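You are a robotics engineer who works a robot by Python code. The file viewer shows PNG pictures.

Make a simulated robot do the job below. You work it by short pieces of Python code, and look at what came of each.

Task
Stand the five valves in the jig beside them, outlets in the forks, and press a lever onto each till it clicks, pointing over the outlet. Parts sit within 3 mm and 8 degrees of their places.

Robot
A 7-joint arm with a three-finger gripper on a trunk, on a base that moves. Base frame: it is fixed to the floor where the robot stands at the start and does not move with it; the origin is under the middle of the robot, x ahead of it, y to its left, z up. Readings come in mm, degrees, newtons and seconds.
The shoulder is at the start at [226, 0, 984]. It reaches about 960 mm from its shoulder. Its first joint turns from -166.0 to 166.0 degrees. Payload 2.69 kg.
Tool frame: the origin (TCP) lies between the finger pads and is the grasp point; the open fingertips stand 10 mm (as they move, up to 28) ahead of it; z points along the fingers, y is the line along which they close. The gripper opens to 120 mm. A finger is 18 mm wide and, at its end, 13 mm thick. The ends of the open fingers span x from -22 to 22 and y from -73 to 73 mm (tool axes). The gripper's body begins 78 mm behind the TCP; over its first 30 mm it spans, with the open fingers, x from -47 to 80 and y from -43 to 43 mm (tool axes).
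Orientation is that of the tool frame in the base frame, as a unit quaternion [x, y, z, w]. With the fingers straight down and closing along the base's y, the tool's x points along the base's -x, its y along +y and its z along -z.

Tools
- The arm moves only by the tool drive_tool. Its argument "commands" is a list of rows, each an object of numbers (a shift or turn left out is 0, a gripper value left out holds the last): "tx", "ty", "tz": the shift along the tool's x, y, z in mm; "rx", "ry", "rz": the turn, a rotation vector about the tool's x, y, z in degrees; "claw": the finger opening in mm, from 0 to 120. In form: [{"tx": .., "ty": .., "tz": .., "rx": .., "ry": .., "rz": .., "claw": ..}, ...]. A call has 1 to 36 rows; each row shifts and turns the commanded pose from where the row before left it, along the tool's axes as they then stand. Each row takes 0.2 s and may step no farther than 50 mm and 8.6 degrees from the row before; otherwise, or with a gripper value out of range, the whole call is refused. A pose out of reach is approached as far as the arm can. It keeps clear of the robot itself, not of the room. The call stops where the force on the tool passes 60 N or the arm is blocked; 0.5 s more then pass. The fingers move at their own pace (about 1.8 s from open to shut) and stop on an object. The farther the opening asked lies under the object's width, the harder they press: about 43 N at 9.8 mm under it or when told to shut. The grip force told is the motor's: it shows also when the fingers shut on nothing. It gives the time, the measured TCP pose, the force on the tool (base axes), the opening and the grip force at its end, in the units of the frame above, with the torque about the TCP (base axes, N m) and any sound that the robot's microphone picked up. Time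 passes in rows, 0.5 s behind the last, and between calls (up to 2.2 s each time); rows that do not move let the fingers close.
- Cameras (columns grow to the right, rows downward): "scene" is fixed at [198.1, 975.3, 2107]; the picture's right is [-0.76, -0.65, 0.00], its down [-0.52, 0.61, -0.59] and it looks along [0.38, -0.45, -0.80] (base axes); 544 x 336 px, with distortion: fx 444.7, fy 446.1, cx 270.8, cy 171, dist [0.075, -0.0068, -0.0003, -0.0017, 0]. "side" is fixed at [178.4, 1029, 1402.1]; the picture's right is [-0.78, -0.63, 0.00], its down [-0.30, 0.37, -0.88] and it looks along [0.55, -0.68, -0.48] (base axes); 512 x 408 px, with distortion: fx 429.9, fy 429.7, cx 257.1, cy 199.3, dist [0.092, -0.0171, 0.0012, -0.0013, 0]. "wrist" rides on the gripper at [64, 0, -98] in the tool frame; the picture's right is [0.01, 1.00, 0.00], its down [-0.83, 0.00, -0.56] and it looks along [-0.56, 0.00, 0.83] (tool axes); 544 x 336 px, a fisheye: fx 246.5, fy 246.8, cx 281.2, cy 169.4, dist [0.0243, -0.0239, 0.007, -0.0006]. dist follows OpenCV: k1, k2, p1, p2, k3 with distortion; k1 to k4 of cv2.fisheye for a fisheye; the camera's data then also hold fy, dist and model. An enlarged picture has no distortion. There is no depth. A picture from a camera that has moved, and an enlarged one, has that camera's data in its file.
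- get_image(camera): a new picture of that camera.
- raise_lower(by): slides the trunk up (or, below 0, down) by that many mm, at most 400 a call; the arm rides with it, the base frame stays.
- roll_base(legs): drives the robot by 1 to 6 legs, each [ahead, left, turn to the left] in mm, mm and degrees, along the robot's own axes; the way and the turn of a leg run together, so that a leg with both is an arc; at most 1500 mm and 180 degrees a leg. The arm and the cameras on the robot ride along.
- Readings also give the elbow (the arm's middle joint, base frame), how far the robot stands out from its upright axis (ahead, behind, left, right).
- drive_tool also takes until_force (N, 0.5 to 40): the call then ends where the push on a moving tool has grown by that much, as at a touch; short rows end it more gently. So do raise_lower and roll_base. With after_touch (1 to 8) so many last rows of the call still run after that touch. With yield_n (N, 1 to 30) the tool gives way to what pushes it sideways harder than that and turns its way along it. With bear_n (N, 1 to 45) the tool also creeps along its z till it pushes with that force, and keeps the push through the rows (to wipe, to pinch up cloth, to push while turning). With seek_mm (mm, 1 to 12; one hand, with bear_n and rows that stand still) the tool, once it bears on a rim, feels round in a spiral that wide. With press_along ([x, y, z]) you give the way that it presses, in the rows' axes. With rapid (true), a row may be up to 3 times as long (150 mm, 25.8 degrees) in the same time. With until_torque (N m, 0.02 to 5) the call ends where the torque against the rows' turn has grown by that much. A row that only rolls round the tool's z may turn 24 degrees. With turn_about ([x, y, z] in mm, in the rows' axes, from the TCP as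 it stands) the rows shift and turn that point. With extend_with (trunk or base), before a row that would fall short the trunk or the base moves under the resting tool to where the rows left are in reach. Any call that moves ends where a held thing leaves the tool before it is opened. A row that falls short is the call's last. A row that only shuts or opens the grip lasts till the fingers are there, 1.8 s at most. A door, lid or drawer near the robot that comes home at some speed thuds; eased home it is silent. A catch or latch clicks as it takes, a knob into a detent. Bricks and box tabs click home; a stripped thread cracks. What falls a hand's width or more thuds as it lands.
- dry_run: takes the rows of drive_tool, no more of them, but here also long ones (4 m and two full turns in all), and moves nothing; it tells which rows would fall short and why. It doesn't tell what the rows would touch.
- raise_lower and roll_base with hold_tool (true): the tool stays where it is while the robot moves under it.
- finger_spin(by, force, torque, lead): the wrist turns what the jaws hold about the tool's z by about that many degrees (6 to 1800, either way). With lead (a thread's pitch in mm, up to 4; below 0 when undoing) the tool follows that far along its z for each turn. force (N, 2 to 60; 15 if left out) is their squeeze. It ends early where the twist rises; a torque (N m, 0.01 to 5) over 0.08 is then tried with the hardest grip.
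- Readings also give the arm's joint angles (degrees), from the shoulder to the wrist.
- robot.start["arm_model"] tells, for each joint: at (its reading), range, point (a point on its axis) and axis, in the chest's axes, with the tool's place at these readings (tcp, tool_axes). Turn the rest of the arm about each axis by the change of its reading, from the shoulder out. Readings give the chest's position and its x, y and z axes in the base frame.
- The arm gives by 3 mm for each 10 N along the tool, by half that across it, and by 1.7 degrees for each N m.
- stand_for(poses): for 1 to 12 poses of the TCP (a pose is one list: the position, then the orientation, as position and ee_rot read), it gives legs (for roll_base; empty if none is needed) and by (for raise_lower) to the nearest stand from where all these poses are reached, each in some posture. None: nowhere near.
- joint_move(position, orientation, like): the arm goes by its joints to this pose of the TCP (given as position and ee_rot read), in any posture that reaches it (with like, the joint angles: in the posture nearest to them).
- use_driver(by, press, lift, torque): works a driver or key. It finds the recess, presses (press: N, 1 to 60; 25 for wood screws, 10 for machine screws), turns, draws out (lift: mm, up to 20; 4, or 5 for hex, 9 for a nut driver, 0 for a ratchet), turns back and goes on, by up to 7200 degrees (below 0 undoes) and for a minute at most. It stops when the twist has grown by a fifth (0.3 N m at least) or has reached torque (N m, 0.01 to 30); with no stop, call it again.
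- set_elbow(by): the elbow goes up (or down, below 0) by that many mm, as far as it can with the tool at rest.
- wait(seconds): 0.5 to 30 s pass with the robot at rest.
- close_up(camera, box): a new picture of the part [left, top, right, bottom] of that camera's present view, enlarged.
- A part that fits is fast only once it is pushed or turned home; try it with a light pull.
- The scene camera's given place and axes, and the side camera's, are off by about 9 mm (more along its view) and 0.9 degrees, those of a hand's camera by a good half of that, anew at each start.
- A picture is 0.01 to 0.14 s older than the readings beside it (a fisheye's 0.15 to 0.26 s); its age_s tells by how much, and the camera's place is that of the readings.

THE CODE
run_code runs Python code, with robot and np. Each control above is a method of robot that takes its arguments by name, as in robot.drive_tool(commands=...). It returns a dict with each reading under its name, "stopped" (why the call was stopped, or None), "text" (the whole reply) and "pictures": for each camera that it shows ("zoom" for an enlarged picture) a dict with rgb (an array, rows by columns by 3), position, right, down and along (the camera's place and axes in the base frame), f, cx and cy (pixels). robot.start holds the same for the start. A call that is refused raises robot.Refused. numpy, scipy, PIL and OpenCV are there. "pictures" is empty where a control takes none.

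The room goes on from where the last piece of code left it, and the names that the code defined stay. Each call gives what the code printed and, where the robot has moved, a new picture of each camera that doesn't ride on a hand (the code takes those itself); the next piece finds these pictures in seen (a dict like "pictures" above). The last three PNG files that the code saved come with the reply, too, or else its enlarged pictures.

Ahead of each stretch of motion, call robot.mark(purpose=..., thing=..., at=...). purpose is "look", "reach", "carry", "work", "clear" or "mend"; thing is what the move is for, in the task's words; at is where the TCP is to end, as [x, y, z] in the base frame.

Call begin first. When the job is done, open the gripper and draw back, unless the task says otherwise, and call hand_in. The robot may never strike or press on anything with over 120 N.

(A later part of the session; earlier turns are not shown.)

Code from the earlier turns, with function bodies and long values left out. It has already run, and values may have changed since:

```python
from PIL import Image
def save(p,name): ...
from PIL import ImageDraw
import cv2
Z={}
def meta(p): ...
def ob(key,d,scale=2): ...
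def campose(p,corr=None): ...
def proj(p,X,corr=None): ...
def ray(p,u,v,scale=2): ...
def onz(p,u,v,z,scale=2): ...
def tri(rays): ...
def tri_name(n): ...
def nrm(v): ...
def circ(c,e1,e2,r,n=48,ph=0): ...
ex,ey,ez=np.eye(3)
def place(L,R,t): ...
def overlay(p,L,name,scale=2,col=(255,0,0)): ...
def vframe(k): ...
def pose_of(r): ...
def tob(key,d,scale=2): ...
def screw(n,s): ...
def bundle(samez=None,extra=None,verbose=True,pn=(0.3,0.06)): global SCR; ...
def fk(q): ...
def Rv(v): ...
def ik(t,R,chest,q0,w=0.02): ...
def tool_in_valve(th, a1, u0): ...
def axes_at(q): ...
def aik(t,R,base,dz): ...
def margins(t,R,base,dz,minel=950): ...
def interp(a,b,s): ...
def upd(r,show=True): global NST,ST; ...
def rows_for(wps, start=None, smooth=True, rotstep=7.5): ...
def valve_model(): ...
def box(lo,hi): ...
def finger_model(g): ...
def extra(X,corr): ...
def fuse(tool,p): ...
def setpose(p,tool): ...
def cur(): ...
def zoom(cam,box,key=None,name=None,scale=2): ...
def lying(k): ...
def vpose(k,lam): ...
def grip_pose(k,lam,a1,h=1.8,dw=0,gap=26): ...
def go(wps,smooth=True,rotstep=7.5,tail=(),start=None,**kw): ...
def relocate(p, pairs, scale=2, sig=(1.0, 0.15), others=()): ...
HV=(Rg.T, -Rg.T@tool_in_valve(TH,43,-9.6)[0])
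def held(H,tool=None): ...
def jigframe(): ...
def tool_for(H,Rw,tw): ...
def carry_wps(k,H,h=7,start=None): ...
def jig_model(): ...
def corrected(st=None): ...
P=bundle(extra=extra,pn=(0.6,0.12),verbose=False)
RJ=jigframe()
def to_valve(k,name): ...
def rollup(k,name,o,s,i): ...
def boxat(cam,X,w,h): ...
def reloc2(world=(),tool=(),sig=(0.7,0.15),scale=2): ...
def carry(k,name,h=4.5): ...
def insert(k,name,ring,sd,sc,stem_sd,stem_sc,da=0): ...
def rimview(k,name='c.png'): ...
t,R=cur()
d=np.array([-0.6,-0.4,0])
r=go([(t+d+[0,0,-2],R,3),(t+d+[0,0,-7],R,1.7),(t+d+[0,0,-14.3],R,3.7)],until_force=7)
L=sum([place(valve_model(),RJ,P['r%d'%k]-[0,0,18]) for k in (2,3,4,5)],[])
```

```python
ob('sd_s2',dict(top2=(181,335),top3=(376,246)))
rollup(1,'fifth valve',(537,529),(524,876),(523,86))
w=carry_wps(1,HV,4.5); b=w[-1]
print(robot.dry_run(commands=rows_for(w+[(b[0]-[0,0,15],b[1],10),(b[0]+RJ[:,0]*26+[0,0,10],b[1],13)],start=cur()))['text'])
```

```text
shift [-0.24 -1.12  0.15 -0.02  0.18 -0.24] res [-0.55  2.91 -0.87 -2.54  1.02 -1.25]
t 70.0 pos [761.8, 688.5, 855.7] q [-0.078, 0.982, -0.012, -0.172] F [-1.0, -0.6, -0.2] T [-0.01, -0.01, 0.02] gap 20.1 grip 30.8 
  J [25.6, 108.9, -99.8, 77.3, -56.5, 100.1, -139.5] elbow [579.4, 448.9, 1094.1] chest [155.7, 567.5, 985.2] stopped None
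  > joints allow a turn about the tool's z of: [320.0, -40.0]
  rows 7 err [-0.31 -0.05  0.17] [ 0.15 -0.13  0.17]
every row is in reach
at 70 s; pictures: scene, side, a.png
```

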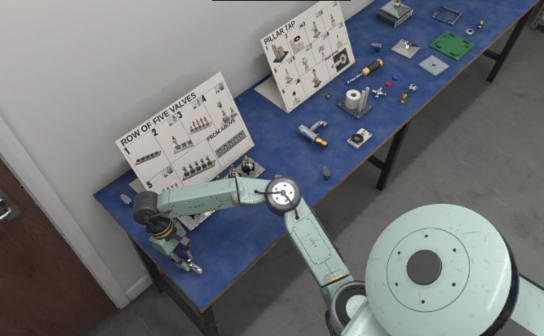

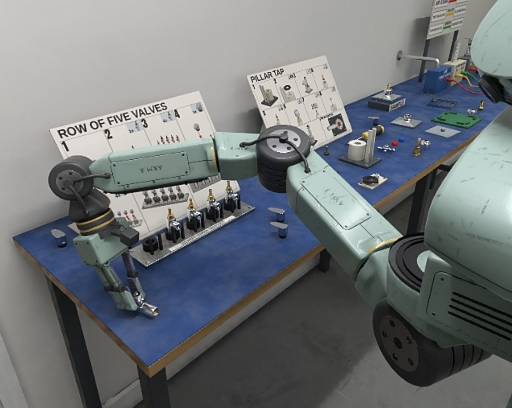

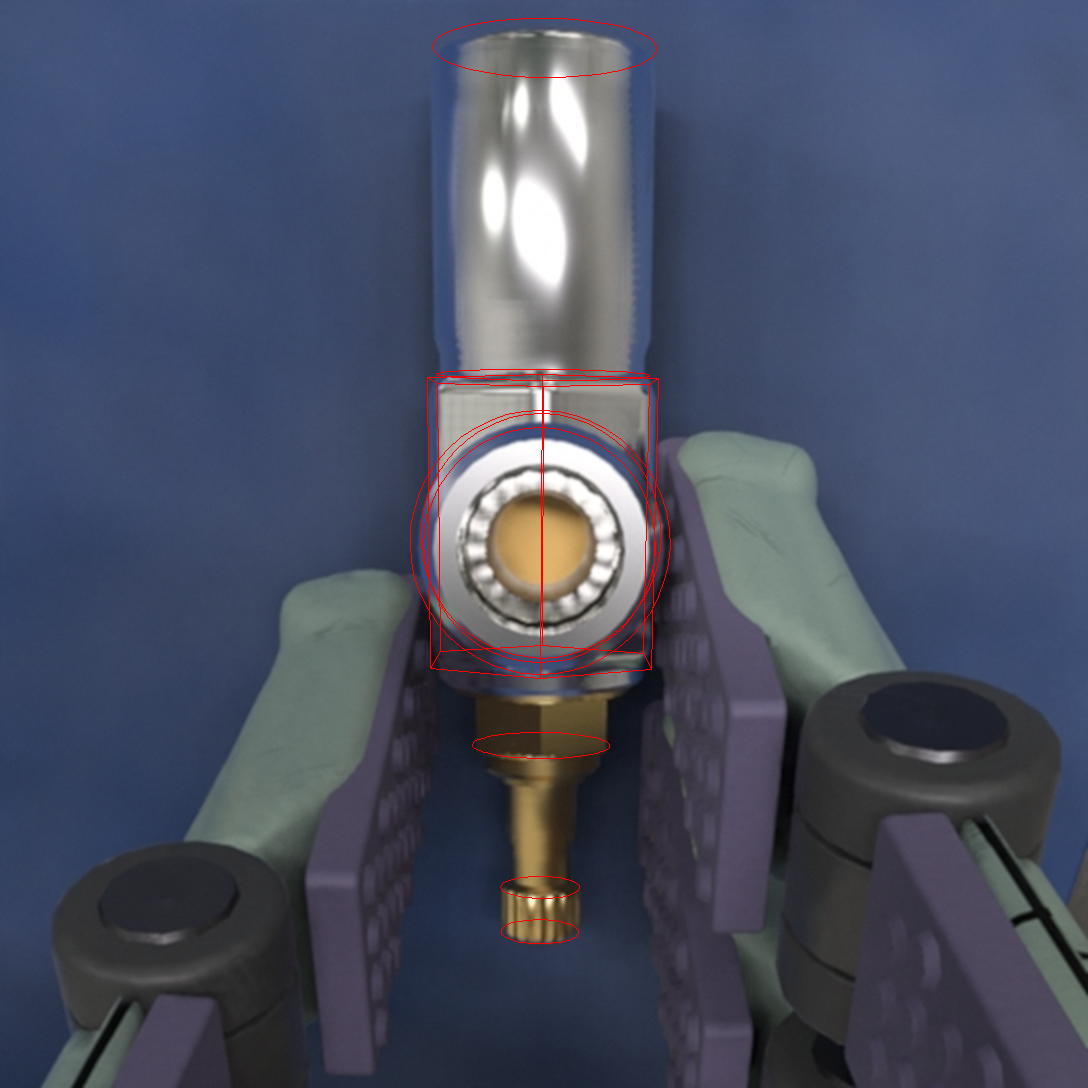

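```python
carry(1,'fifth valve',4.5)
rimview(1,'c.png')
```

```text
every row is in reach
t 74.4 pos [849.6, 554.5, 915.0] q [0.032, 0.82, -0.025, 0.571] F [0.2, 0.0, -0.2] T [-0.01, -0.01, 0.01] gap 20.1 grip 30.5 
  J [63.6, 99.1, -92.3, 129.0, -155.4, 68.1, -90.1] elbow [445.2, 265.2, 1039.4] chest [156.6, 567.8, 984.1] stopped None
  > joints allow a turn about the tool's z of: [300.0, -100.0]
  rows 20 err [-0.49  1.73  0.99] [-0.19  0.31 -0.15]
[502.74 454.86] [486.14 411.47]
at 74 s; pictures: scene, side, a.png, b.png, c.png
```

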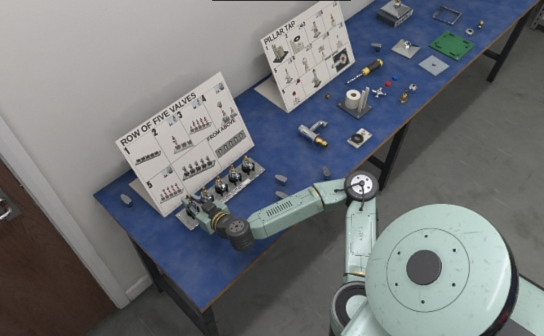

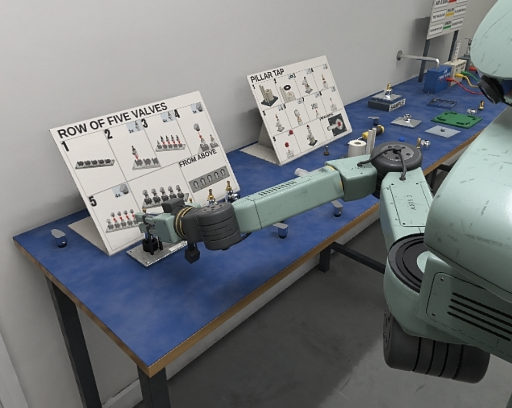

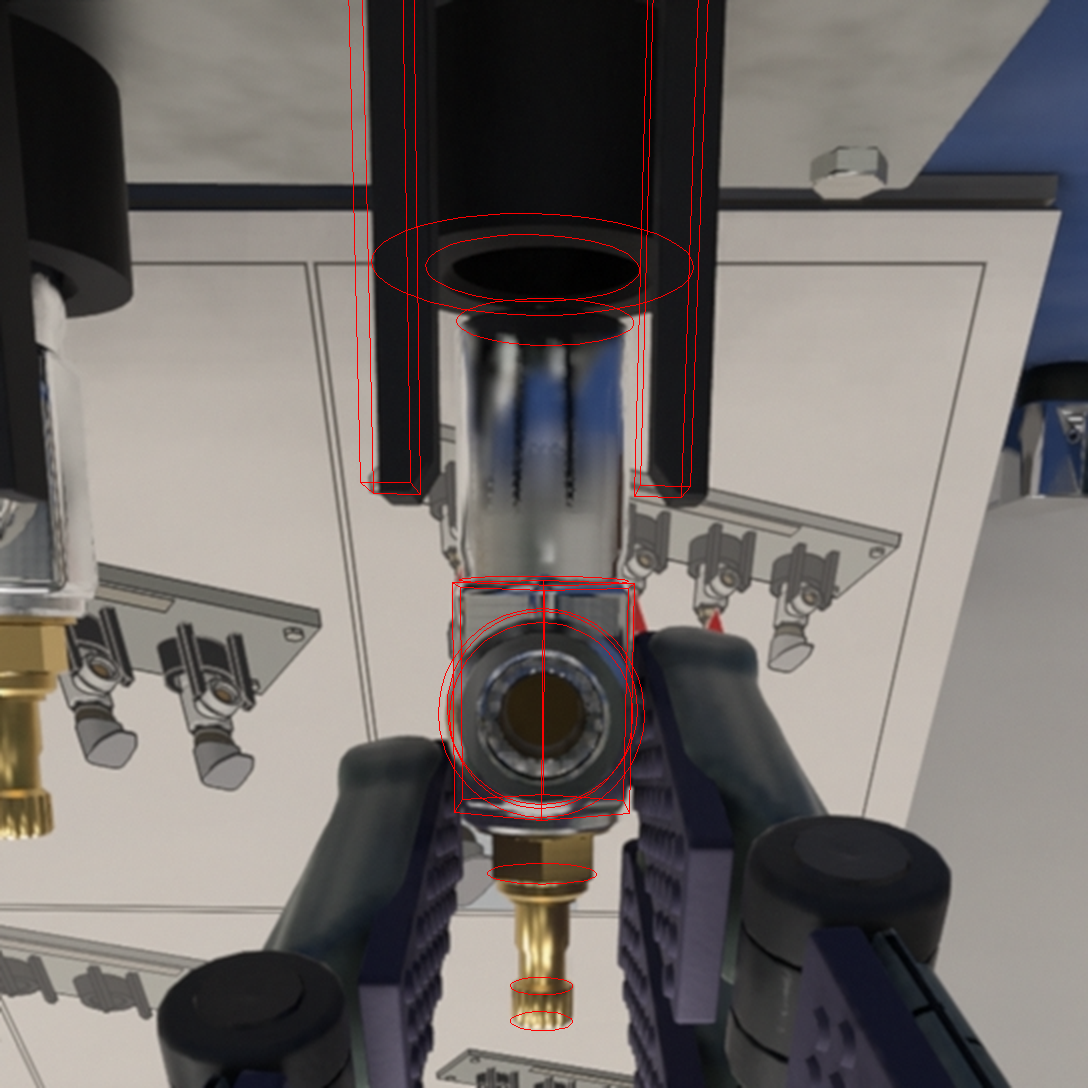

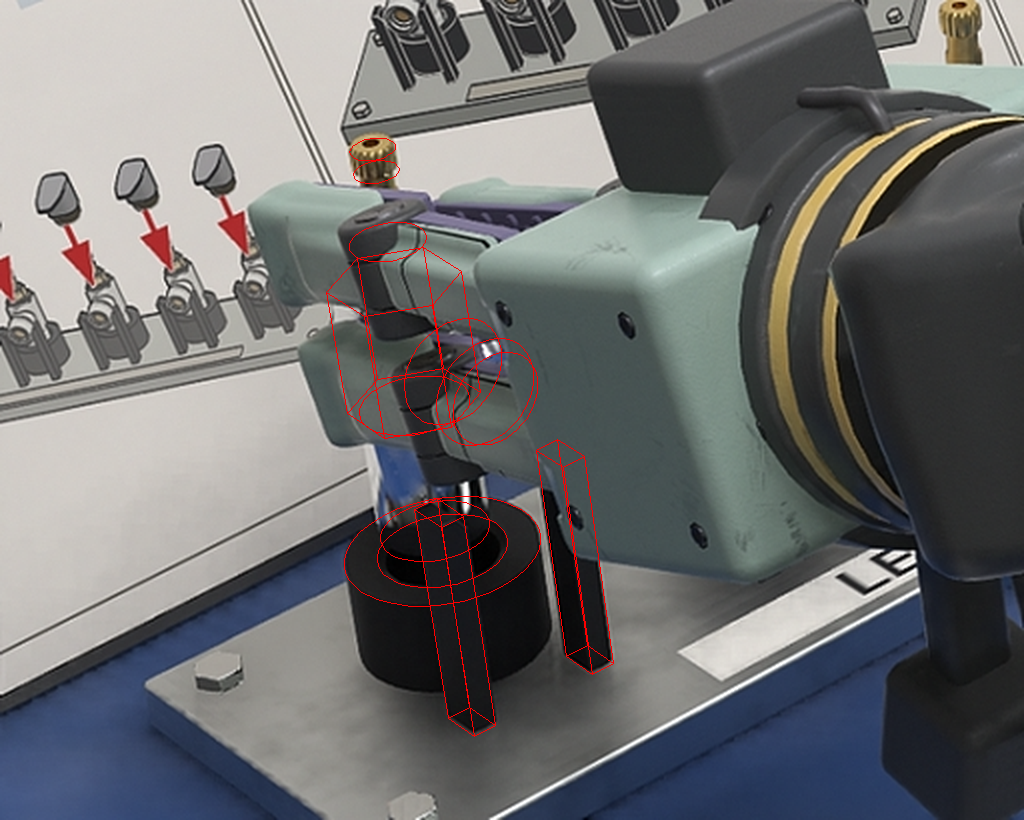

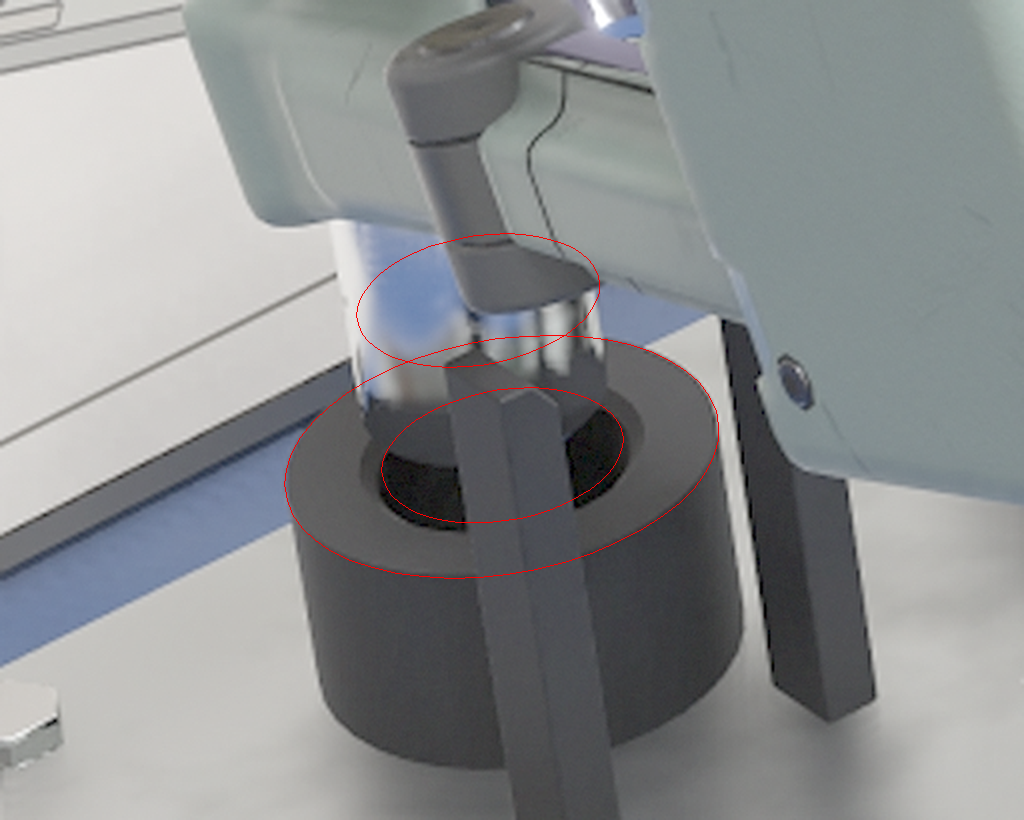

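```python
tob('sdh1',dict(C=(504,313),A=(627,324),D=(575,517),B=(699,535))); ob('wh1',dict(r1=(546,274),bBL=(849,183),kBL=(1060,211)))
t,R=cur(); d=np.array([-1.5,0.5,0])
robot.mark(purpose='carry',thing='fifth valve',at=list(t+d+[0,0,-15.5]))
r=go([(t+d+[0,0,-3],R,2),(t+d+[0,0,-8],R,1.7),(t+d+[0,0,-15.3],R,3.7)],until_force=7)
overlay(zoom('wrist',[190,10,370,200],'wi1'),place(valve_model(),*held(HV)),'a.png')
if r['stopped']: rimview(1)
```

```text
t 76.2 pos [849.4, 554.9, 910.9] q [0.033, 0.818, -0.021, 0.574] F [-0.6, -0.2, 0.7] T [0.01, -0.04, 0.01] gap 20.1 grip 29.9 
  J [63.6, 98.5, -92.9, 129.3, -156.8, 68.2, -89.4] elbow [443.5, 265.0, 1032.9] chest [156.5, 567.8, 984.1] stopped stopped in row 7: the force on the tool changed by as much as was asked; the commanded pose now lies on the row's line, as far along as the tool got
  > joints allow a turn about the tool's z of: [290.0, -110.0]
  > stopped in row 7: the force on the tool changed by as much as was asked; the commanded pose now lies on the row's line, as far along as the tool got
  rows 8 err [ 1.42 -0.18 11.86] [ 0.39 -0.4   0.11]
[502.74 454.86] [480.82 448.18]
at 76 s; pictures: scene, side, a.png, c.png
```

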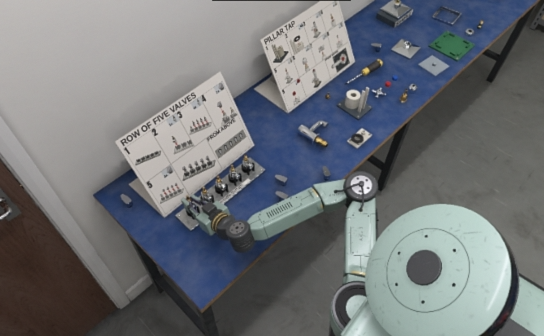

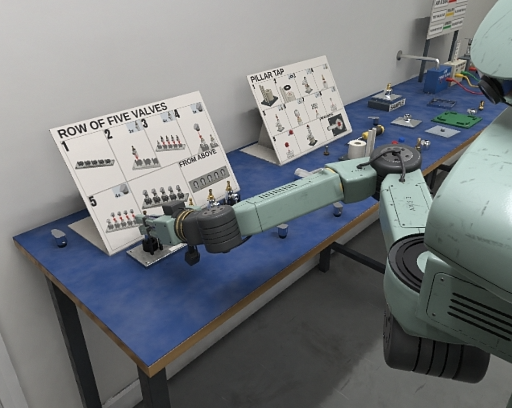

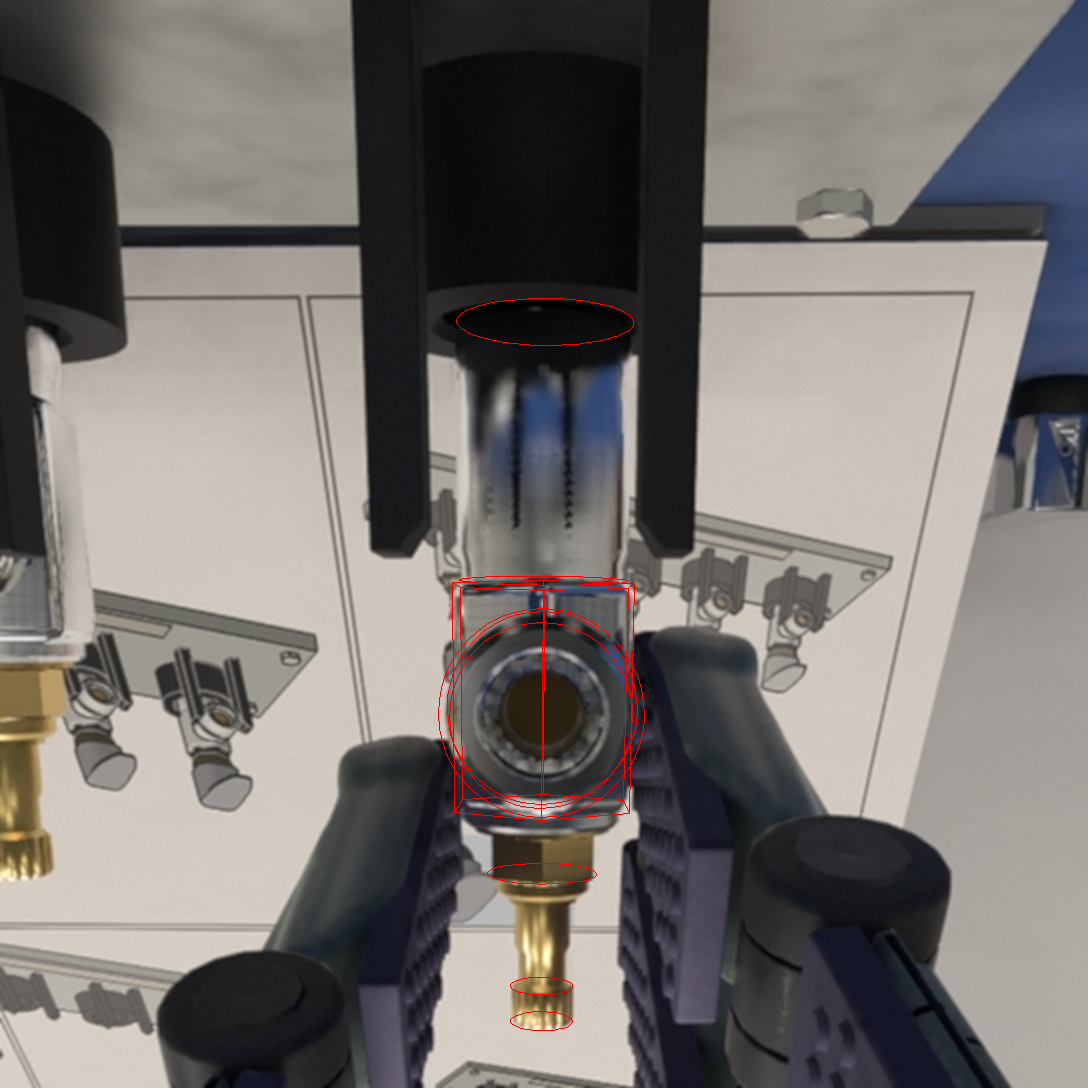

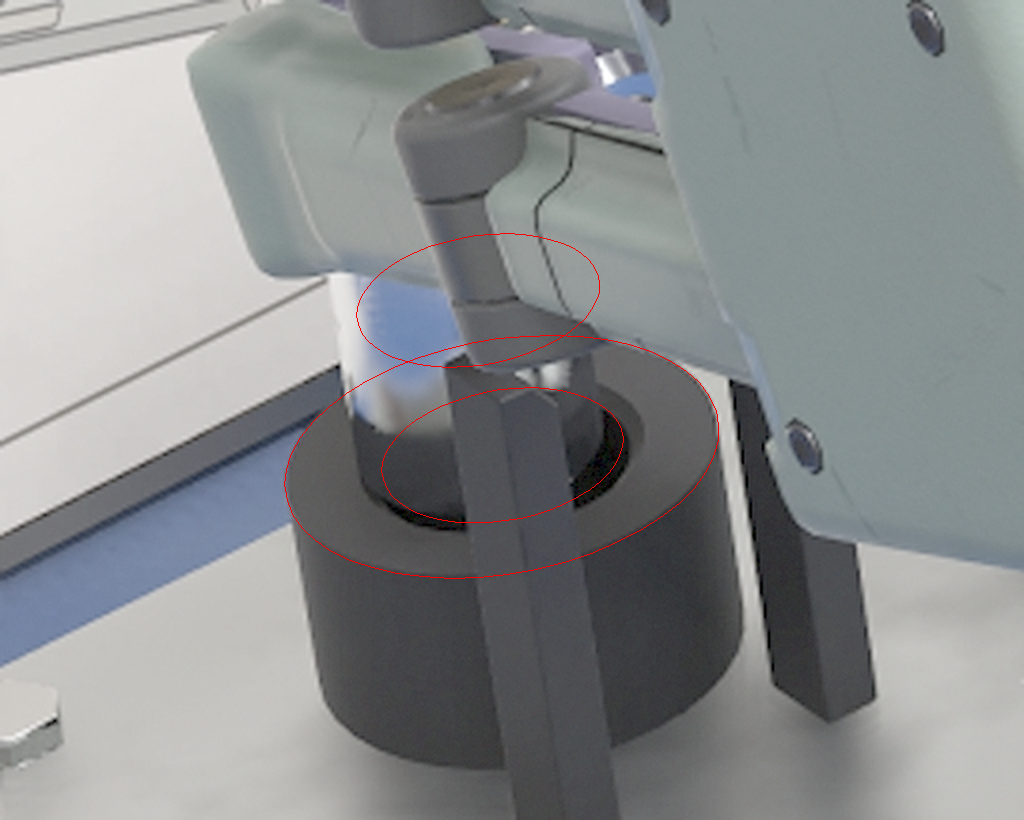

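```python
t,R=cur(); d=np.array([-1.6,-0.9,0])
robot.mark(purpose='carry',thing='fifth valve',at=list(t+d+[0,0,-10.8]))
r=go([(t+d*.6+[0,0,1.0],R,3),(t+d+[0,0,.6],R,3),(t+d+[0,0,-3],R,2),(t+d+[0,0,-10.8],R,4)],until_force=7)
overlay(zoom('wrist',[190,10,370,200],'wi1'),place(valve_model(),*held(HV)),'a.png')
if r['stopped']: rimview(1)
```

```text
t 77.9 pos [848.0, 554.4, 899.9] q [0.033, 0.818, -0.021, 0.574] F [1.8, 1.0, 1.3] T [0.1, -0.04, -0.01] gap 20.1 grip 30.2 
  J [63.8, 97.4, -94.3, 129.6, -158.8, 68.2, -88.8] elbow [447.4, 262.5, 1027.6] chest [156.6, 567.8, 984.2] stopped None
  > joints allow a turn about the tool's z of: [290.0, -110.0]
  rows 7 err [ 0.28 -0.31 -0.78] [ 0.03 -0.08 -0.  ]
at 78 s; pictures: scene, side, a.png
```

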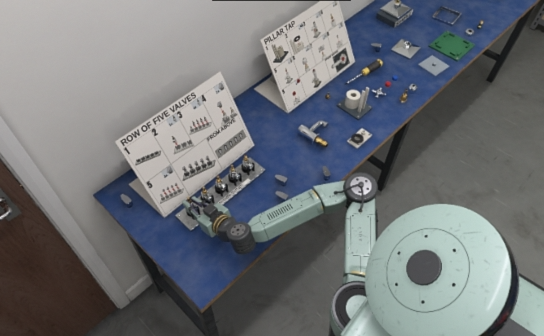

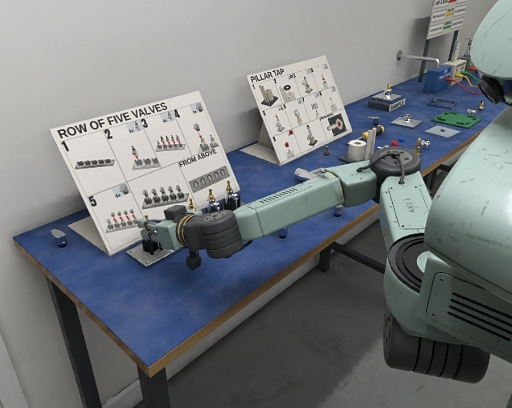

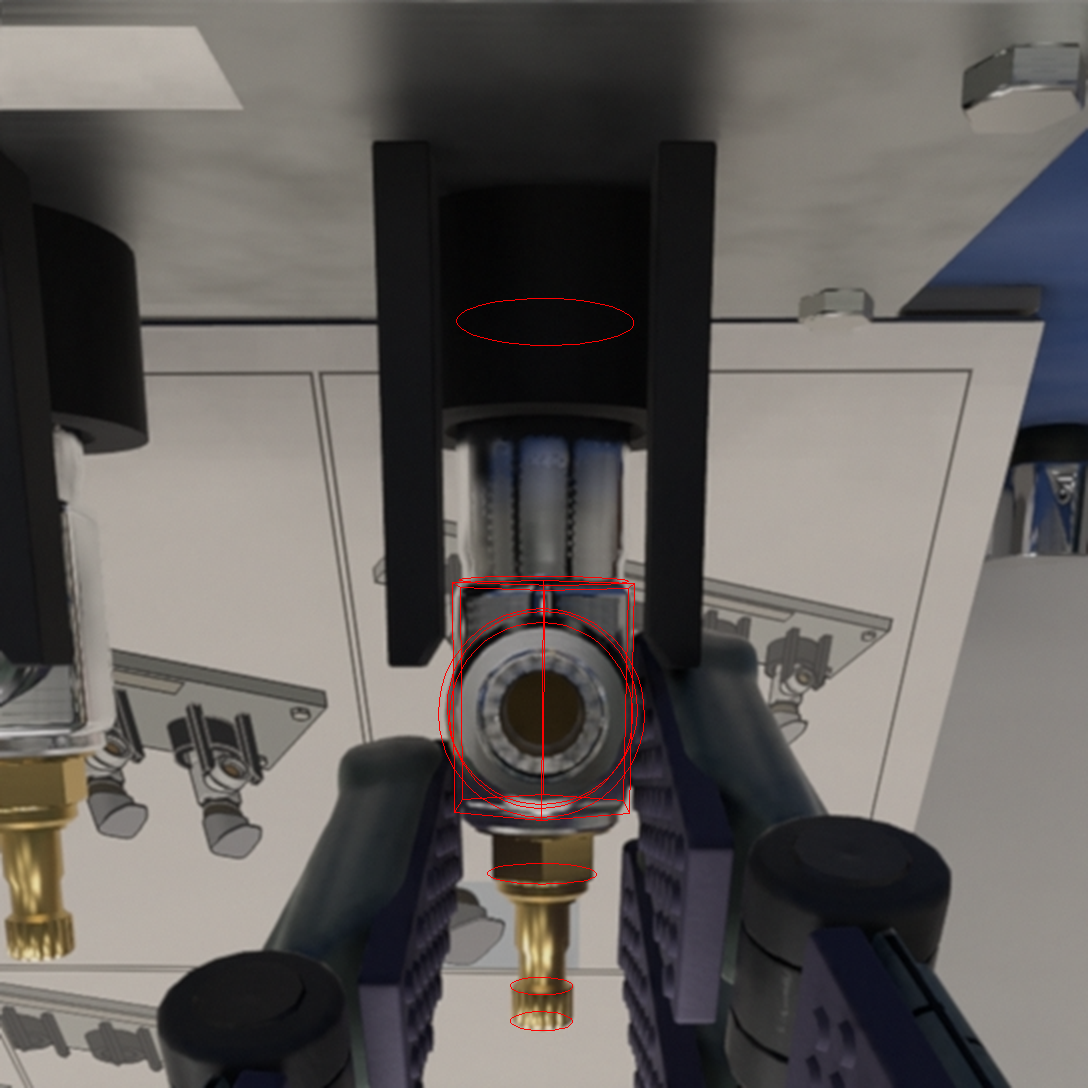

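```python
robot.mark(purpose='clear',thing='fifth valve',at=list(cur()[0])); upd(robot.drive_tool(commands=[dict(claw=27)]))
zoom('wrist',[190,10,370,200],'wr1','a.png',scale=1)
print(meta(zoom('wrist',[345,65,400,120],'wL4','b.png')))
print(meta(zoom('side',[38,218,82,254],'sdL4','c.png')))
P=bundle(extra=extra,pn=(0.6,0.12)); RJ=jigframe()
for n in ['r1','r2','r3','r4','r5','top4','top5','cFL','tFL','tBL','L1t','L2t','L3t','L4t','L5t','kTL','kBL','kbackL']: print(n,P[n])
```

```text
t 78.5 pos [848.4, 553.0, 900.3] q [0.033, 0.819, -0.024, 0.573] F [1.0, -2.0, 2.3] T [-0.02, -0.06, -0.03] gap 27.3 grip 0.1 
  J [63.8, 97.7, -94.3, 129.5, -158.3, 68.3, -89.1] elbow [446.3, 261.8, 1030.0] chest [156.4, 567.6, 984.2] stopped None
  > mean force: [0.69, -0.43, 2.69]
  > joints allow a turn about the tool's z of: [290.0, -110.0]
{'position': array([734.02, 561.78, 873.3 ]), 'right': array([ 0.08,  1.  , -0.01]), 'down': array([-0.24,  0.02,  0.97]), 'along': array([ 0.97, -0.07,  0.24]), 'f': 1885.2, 'cx': -505.5, 'cy': 927.3, 'age_s': 0.18, 'cam': 'wrist', 'st': 31, 'tool': (array([847.88, 552.42, 899.8 ]), array([[-0.34,  0.08,  0.94],
       [ 0.03,  1.  , -0.08],
       [-0.94, -0.  , -0.34]]))}
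{'position': array([ 178.4, 1029. , 1402.1]), 'right': array([-0.78, -0.63,  0.  ]), 'down': array([-0.3 ,  0.37, -0.88]), 'along': array([ 0.55, -0.68, -0.48]), 'f': 4960.2, 'cx': 2482.8, 'cy': -210.0, 'age_s': 0.043, 'cam': 'side', 'st': 31, 'tool': (array([847.88, 552.42, 899.8 ]), array([[-0.34,  0.08,  0.94],
       [ 0.03,  1.  , -0.08],
       [-0.94, -0.  , -0.34]]))}
{'scene': array([ 1.36,  4.32,  8.25, -0.34,  0.66, -0.07]), 'side': array([ 8.06, -3.86, -6.08, -0.47, -0.21,  0.4 ]), 'wrist': array([ 0.57, -0.77, -0.92,  0.02, -0.09, -0.22])} [  17.03   41.88 -127.96  -91.98] rms 0.69
{0: array([ 0.27,  0.41, -0.35,  0.04,  0.05, -0.12]), 1: array([-0.38, -0.16,  0.33,  0.13,  0.1 , -0.02]), 2: array([-0.98,  0.51,  0.45, -0.05,  0.12,  0.05]), 3: array([ 0.78,  0.19, -0.06, -0.01, -0.01, -0.02]), 5: array([ 1.07,  0.54, -0.53, -0.04,  0.07, -0.01]), 6: array([ 0.1 , -0.42,  0.5 , -0.03, -0.25, -0.05]), 7: array([ 0.22,  0.2 , -0.07,  0.04,  0.1 ,  0.12]), 11: array([-0.11, -0.48, -0.37, -0.02,  0.  , -0.03]), 17: array([ 0.1 , -0.11, -0.81, -0.02, -0.06, -0.  ]), 23: array([ 0.06,  0.26,  1.67, -0.2 , -0.61, -0.06]), 28: array([-0.07, -0.89, -0.05,  0.07,  0.14,  0.04])}
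bad w0_jig r1 [-1.85  0.9 ]
bad w0_jig o4 [1.69 1.46]
bad w0_l pBR [ 1.83 -1.31]
bad w2_d waC [-1.1   1.77]
bad sd_g2 T1 [ 1.77 -2.49]
bad sd_g6 h6 [ 0.73 -2.26]
r1 [873.41 551.84 848.09]
r2 [868.62 489.99 847.77]
r3 [863.69 428.69 847.83]
r4 [859.32 366.3  847.9 ]
r5 [853.82 305.18 847.79]
top4 [858.88 366.94 908.6 ]
top5 [854.42 305.01 908.63]
cFL [826.86 601.   828.74]
tFL [622.5  758.18 819.57]
tBL [1178.29  714.94  819.6 ]
L1t [703.48 323.45 850.53]
L2t [748.6  272.42 850.41]
L3t [645.28 131.34 850.21]
L4t [1087.39  659.96  850.35]
L5t [ 875.11 -536.46  850.4 ]
kTL [1080.14  612.37 1084.92]
kBL [928.94 621.11 824.99]
kbackL [1120.97  611.06  822.27]
at 79 s; pictures: scene, side, a.png, b.png, c.png
```

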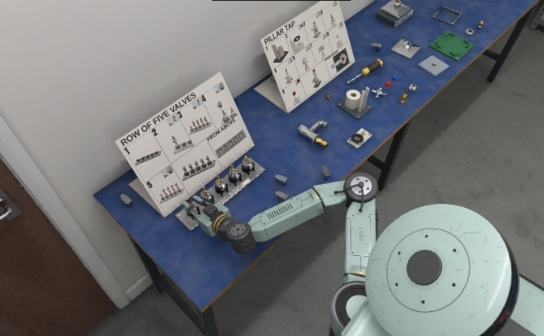

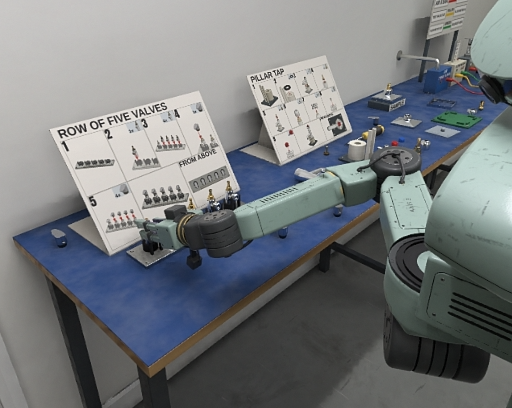

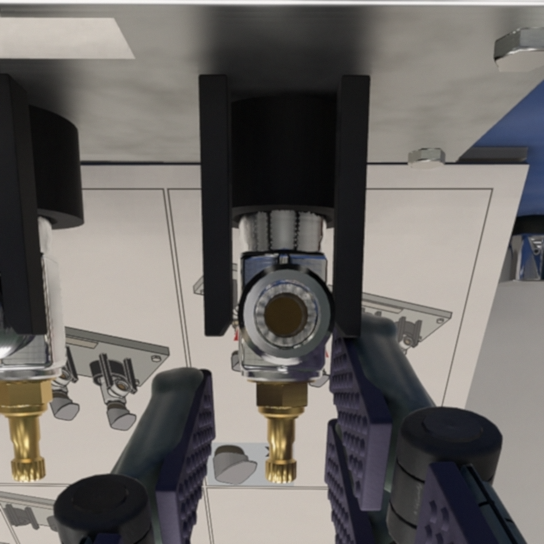

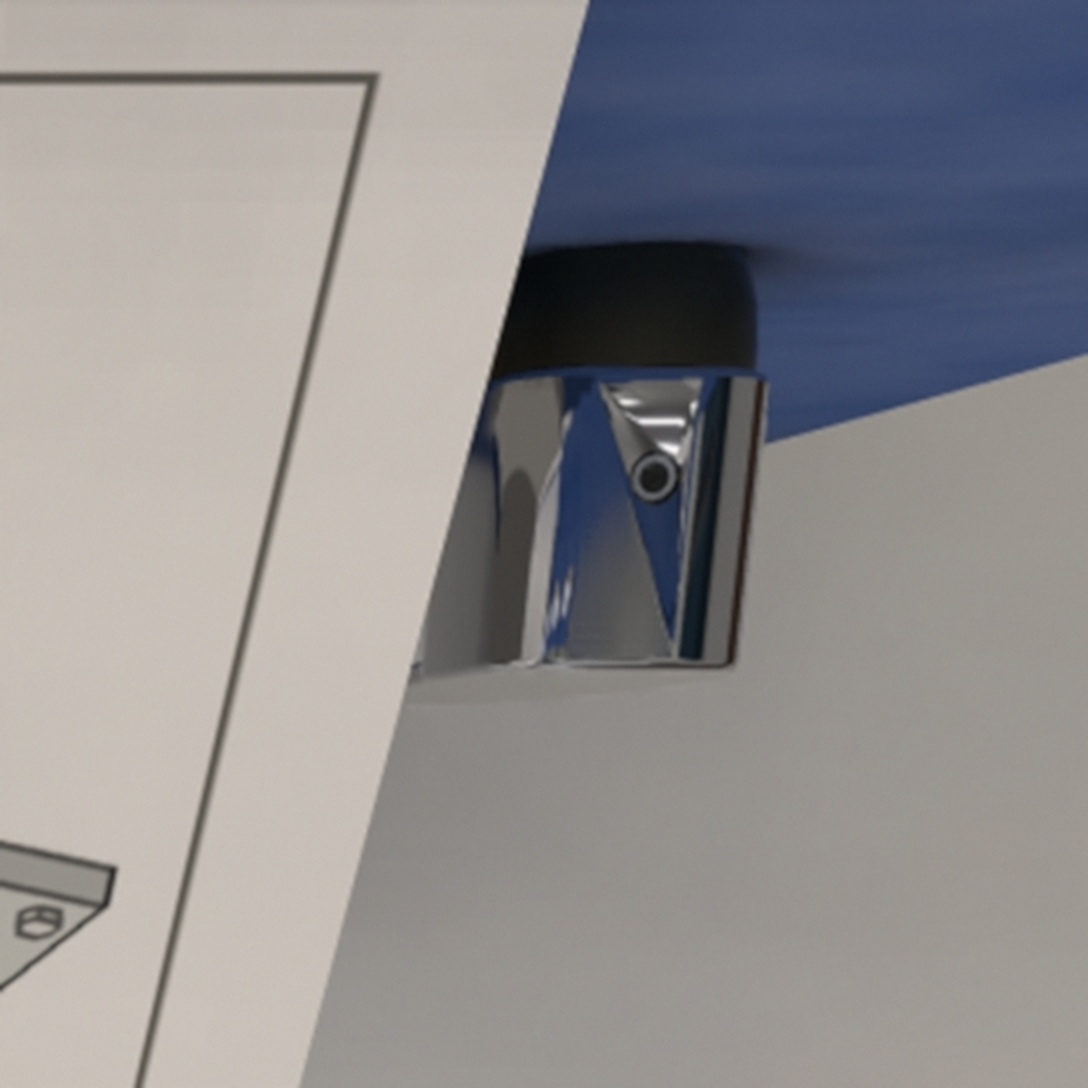

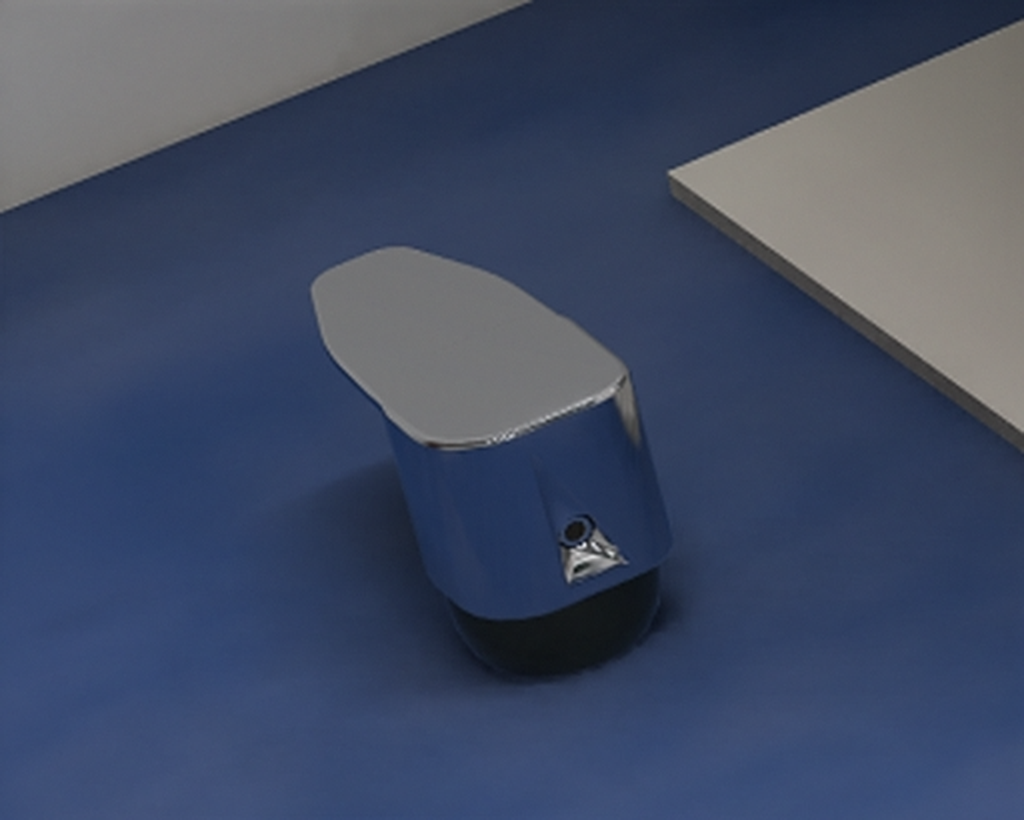

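```python
ZL=850.4; ZT=819.7
def top_outline(p,seed,z=ZL,tol=22):
    im=cv2.GaussianBlur(p['rgb'],(3,3),0).astype(float); u,v=proj(p,seed).round().astype(int)
    m=(np.abs(im-np.median(im[v-3:v+4,u-3:u+4].reshape(-1,3),0)).max(2)<tol).astype(np.uint8)
    m=cv2.morphologyEx(cv2.morphologyEx(m,cv2.MORPH_CLOSE,np.ones((3,3))),cv2.MORPH_OPEN,cv2.getStructuringElement(cv2.MORPH_ELLIPSE,(9,9)))
    n,lab=cv2.connectedComponents(m); c=max(cv2.findContours((lab==lab[v,u]).astype(np.uint8),cv2.RETR_EXTERNAL,cv2.CHAIN_APPROX_NONE)[0],key=len)[:,0]
    Q=np.array([onz(p,a,b,z,1) for a,b in c]); M=cv2.moments((Q[:,:2]-Q[0,:2]).astype(np.float32))
    cen=np.r_[np.array([M['m10'],M['m01']])/M['m00']+Q[0,:2],z]; ang=np.degrees(.5*np.arctan2(2*M['mu11'],M['mu20']-M['mu02']))
    return Q,cen,ang,M['m00']
LV={}
for k in range(1,6):
    X=P['L%dt'%k]+[-18,-3 if k<3 else 0,0]
    if k==5: X=P['L5t']+[-14,-10,0]
    for cam in('scene','side'):
        p=zoom(cam,boxat(cam,X-[0,0,12],44,30),'%s_L%d'%(cam,k))
        try:
            Q,cen,ang,A=top_outline(p,X); q=(Q-cen)@Rv([0,0,ang]); print(k,cam,cen,round(ang,1),round(A),q.min(0),q.max(0)); LV[k,cam]=(Q,cen,ang)
        except Exception as e: print(k,cam,e)
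for k in(1,2):
    Q,cen,ang,A=top_outline(Z['sd_L1'],P['L%dt'%k]+[-18,-4,0]); q=(Q-cen)@Rv([0,0,ang]); print(k,'sd_L1',cen,round(ang,1),round(A),q.min(0),q.max(0)); LV[k,'side']=(Q,cen,ang)
im=Image.new('RGB',(1000,600),'white'); d=ImageDraw.Draw(im)
for key,col in [((1,'side'),'red'),((1,'scene'),'blue'),((4,'side'),'green'),((4,'scene'),'black')]:
    Q,cen,ang=LV[key]; q=(Q-cen)@Rv([0,0,ang]); d.line([(500+20*a,300-20*b) for a,b,_ in q],fill=col)
for x in range(-25,26,5): d.line([(500+20*x,0),(500+20*x,600)],fill=(220,220,220)); d.line([(0,300+20*x),(1000,300+20*x)],fill=(220,220,220))
im.save('a.png')
def lever_model(c=9.5):
    Q,cen,ang=LV[1,'scene']; q=(Q-cen)@Rv([0,0,ang])+[c,0,30.7]
    return [np.r_[q[::3],q[:1]],circ([0,0,0],ex,ey,8.5),circ([0,0,9],ex,ey,9.3),np.array([[0,0,0],[0,0,30.7]])]
def lever_pose(key,c=9.5):
    Q,cen,ang=LV[key]; R=Rv([0,0,ang]); return R,cen-R@[c,0,30.7]
overlay(Z['sd_L1'],place(lever_model(),*lever_pose((1,'side')))+place(lever_model(),*lever_pose((2,'side'))),'b.png')
overlay(Z['w2_d'],sum([place(lever_model(),*lever_pose((k,'scene'))) for k in(1,2,3)],[]),'c.png')
```

```text
1 scene [680.95 318.89 850.4 ] 11.3 693 [-19.9   -9.73  -0.  ] [23.    9.97  0.  ]
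1 side [701.47 301.04 850.4 ] 72.3 6915 [-68.39 -54.86   0.  ] [61.95 36.21  0.  ]
2 scene [726.2  266.79 850.4 ] 14.6 689 [-19.65  -9.58  -0.  ] [23.02  9.85  0.  ]
2 side [709.72 278.7  850.4 ] -81.6 10256 [-88.28 -49.76  -0.  ] [105.42  53.95   0.  ]
3 scene [642.67 139.56 850.4 ] 52.2 12535 [-105.54  -65.3    -0.  ] [83.67 64.95  0.  ]
3 side [658.64 130.59 850.4 ] -73.6 6653 [-84.76 -42.41  -0.  ] [60.05 41.08  0.  ]
4 scene [1062.53  661.86  850.4 ] -3.0 725 [-20.02  -9.88   0.  ] [23.38 10.53  0.  ]
4 side [1062.74  661.83  850.4 ] -3.4 746 [-20.43 -10.15   0.  ] [23.54 10.8   0.  ]
5 scene [ 855.48 -548.12  850.4 ] 30.3 699 [-19.77  -9.87   0.  ] [23.24 10.58  0.  ]
5 side [ 855.6  -549.77  850.4 ] 29.9 638 [-19.26  -9.57   0.  ] [23.23 11.38  0.  ]
1 sd_L1 [680.89 318.58 850.4 ] 11.7 711 [-20.24  -9.8    0.  ] [23.1  10.36  0.  ]
2 sd_L1 [726.19 266.43 850.4 ] 14.7 714 [-19.93  -9.94   0.  ] [23.18 10.3   0.  ]
at 79 s; pictures: a.png, b.png, c.png
```

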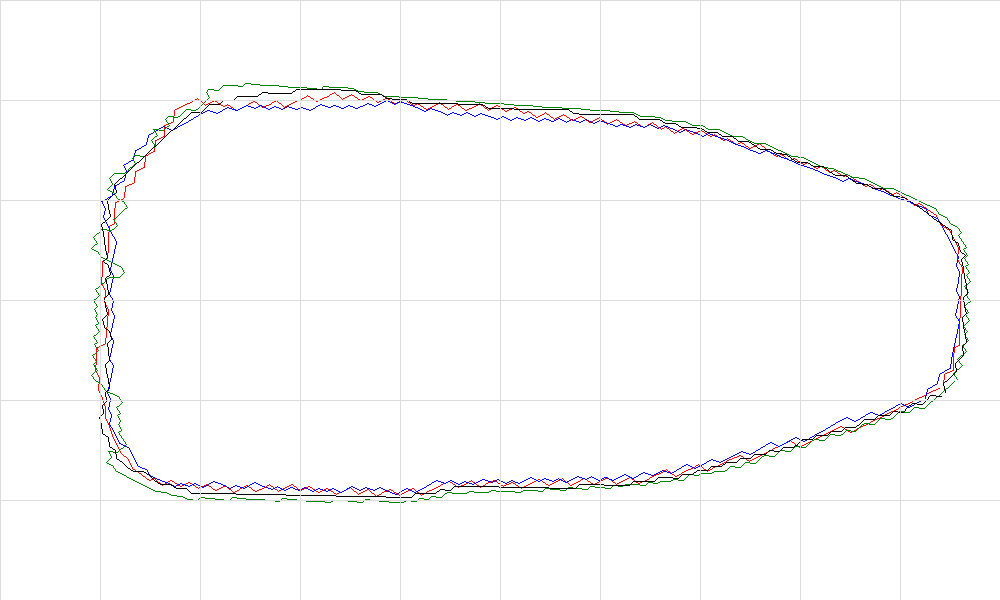

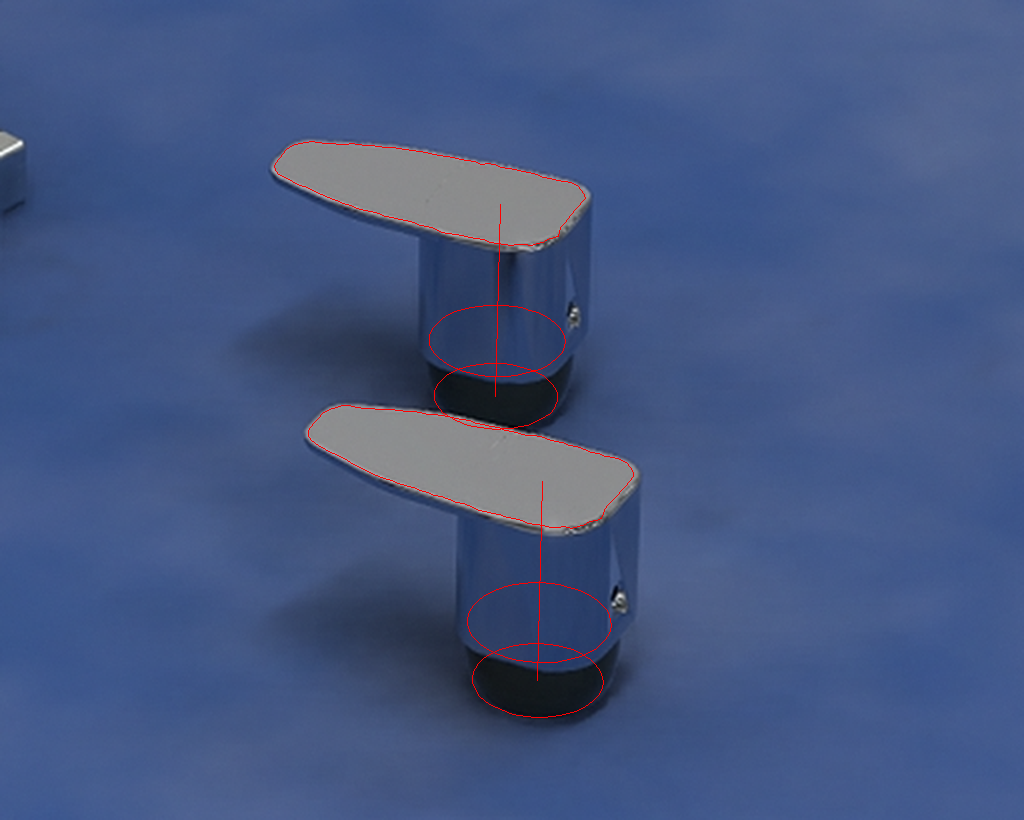

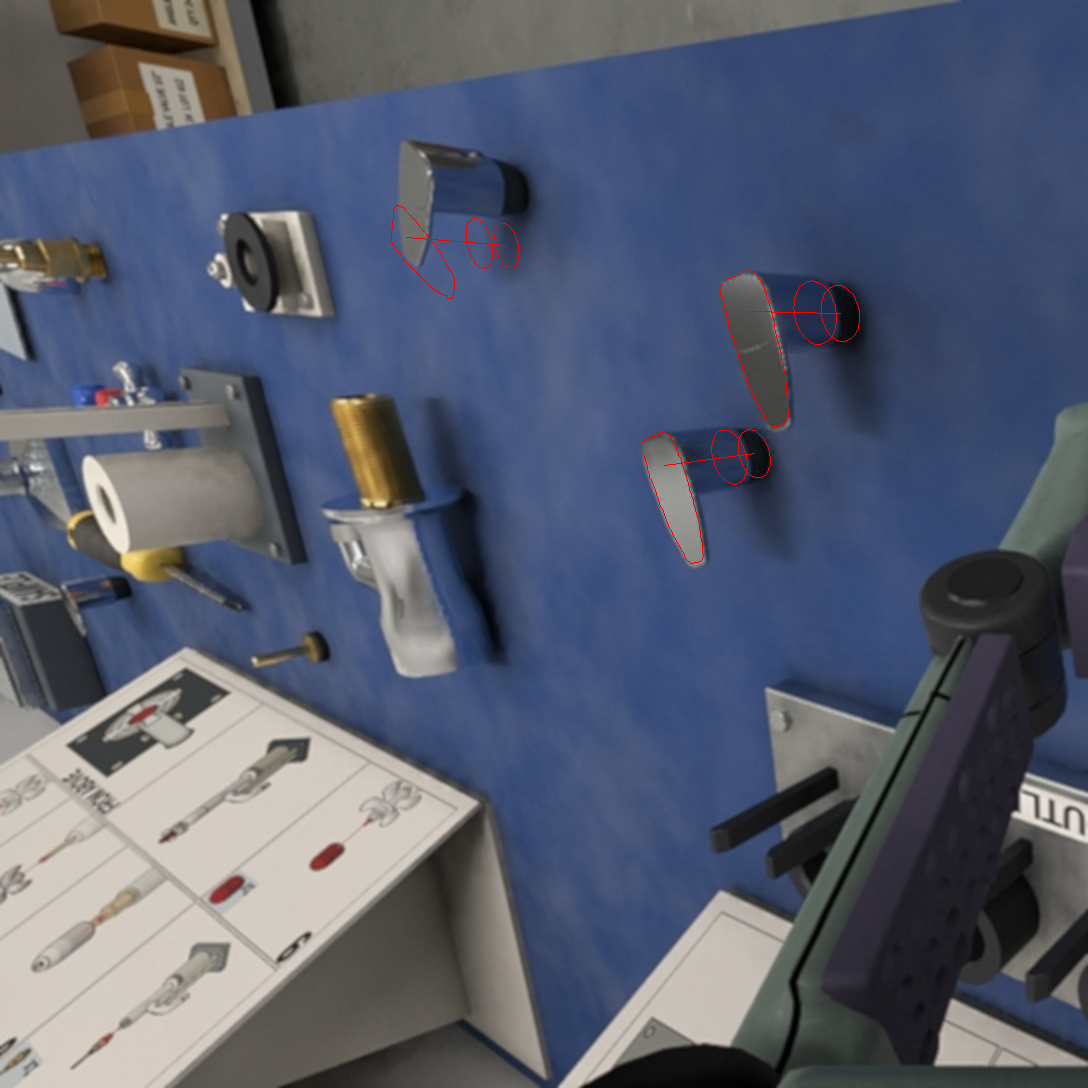

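```python
for key in('sc_l','sd_l','w0_l2'):
    Q,cen,ang,A=top_outline(Z[key],P['L3t']+[-18,5,0]); print(key,cen,ang,A); LV[3,key]=(Q,cen,ang)
CH=10.3
def lever_model():
    h=[(-10.3,0),(-10.2,5),(-9.2,8),(-7,9.8),(-4,10.3),(5,10.2),(8,9.8),(17,9.3),(21,8.4),(30,5.5),(32.5,4),(33.6,2),(33.6,0)]
    o=np.array([(x,y,30.7) for x,y in h]+[(x,-y,30.7) for x,y in h[::-1]])
    hb=[(-10.3,0),(-10.2,5),(-9.2,8),(-7,9.8),(-4,10.3)]
    return [o,circ([0,0,0],ex,ey,8.2),np.array([(x,y,8.5) for x,y in hb[::-1]]+[(x,-y,8.5) for x,y in hb])]
def lpose(keys):
    cen=np.mean([LV[k][1] for k in keys],0); R=Rv([0,0,np.mean([LV[k][2] for k in keys])]); return R,cen-R@[CH,0,30.7]
LP={1:lpose([(1,'scene'),(1,'side')]),2:lpose([(2,'scene'),(2,'side')]),3:lpose([(3,'sc_l'),(3,'sd_l'),(3,'w0_l2')]),4:lpose([(4,'scene'),(4,'side')]),5:lpose([(5,'scene')])}
for k in LP: print(k,LP[k][1])
HL={0:(np.diag([-1.,1,-1]),np.array([0,0,37.5])),1:(np.diag([1.,-1,-1]),np.array([0,0,37.5]))}   # 0: tip away from the camera
t,R=cur(); g=tool_for(HL[0],*LP[1]); hov=(g[0]+[0,0,42],g[1])
back=(t+RJ[:,0]*24+[0,0,26],R); mid=interp(back,hov,.5); mid=(np.r_[mid[0][:2],940],mid[1])
w=[(back[0],back[1],13),(mid[0],mid[1],32,33),(hov[0],hov[1],32),(g[0],g[1],12)]
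d=robot.dry_run(commands=rows_for(w,start=cur()))['text']; print(d)
if 'every row' in d:
    robot.mark(purpose='reach',thing='first lever',at=list(g[0])); go(w)
    overlay(zoom('wrist',[210,80,350,220],'wl1'),place(lever_model(),*held(HL[0])),'a.png')
    L=sum([place(valve_model(),RJ,P['r%d'%k]-[0,0,18]) for k in (1,2,3,4,5)],[])
    zoom('side',[125,172,255,270],'sd_s1','b.png'); zoom('scene',[175,148,265,222],'sc_s1','c.png')
```

```text
sc_l [626.73 143.2  850.4 ] -34.75498746783735 708.1855730426339
sd_l [625.69 143.25 850.4 ] -37.0001542464932 646.4540740251557
w0_l2 [626.43 143.23 850.4 ] -34.267438471718336 680.4201557676377
1 [670.82 316.69 819.7 ]
2 [716.23 264.01 819.7 ]
3 [617.88 149.18 819.7 ]
4 [1052.35  662.41  819.7 ]
5 [ 846.59 -553.31  819.7 ]
every row is in reach
t 82.5 pos [672.5, 316.0, 857.3] q [-0.102, 0.995, 0.0, 0.001] F [-0.3, 0.2, -0.2] T [0.03, -0.05, -0.02] gap 33.4 grip 0.0 
  J [84.8, 104.3, -85.1, 104.4, -75.0, 91.0, -171.5] elbow [322.5, 222.5, 1076.1] chest [156.6, 567.8, 984.2] stopped None
  > joints allow a turn about the tool's z of: [90.0, 0.0]
  rows 18 err [ 2.18 -1.32 -0.33] [-0.06 -0.13  0.26]
at 83 s; pictures: scene, side, a.png, b.png, c.png
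```

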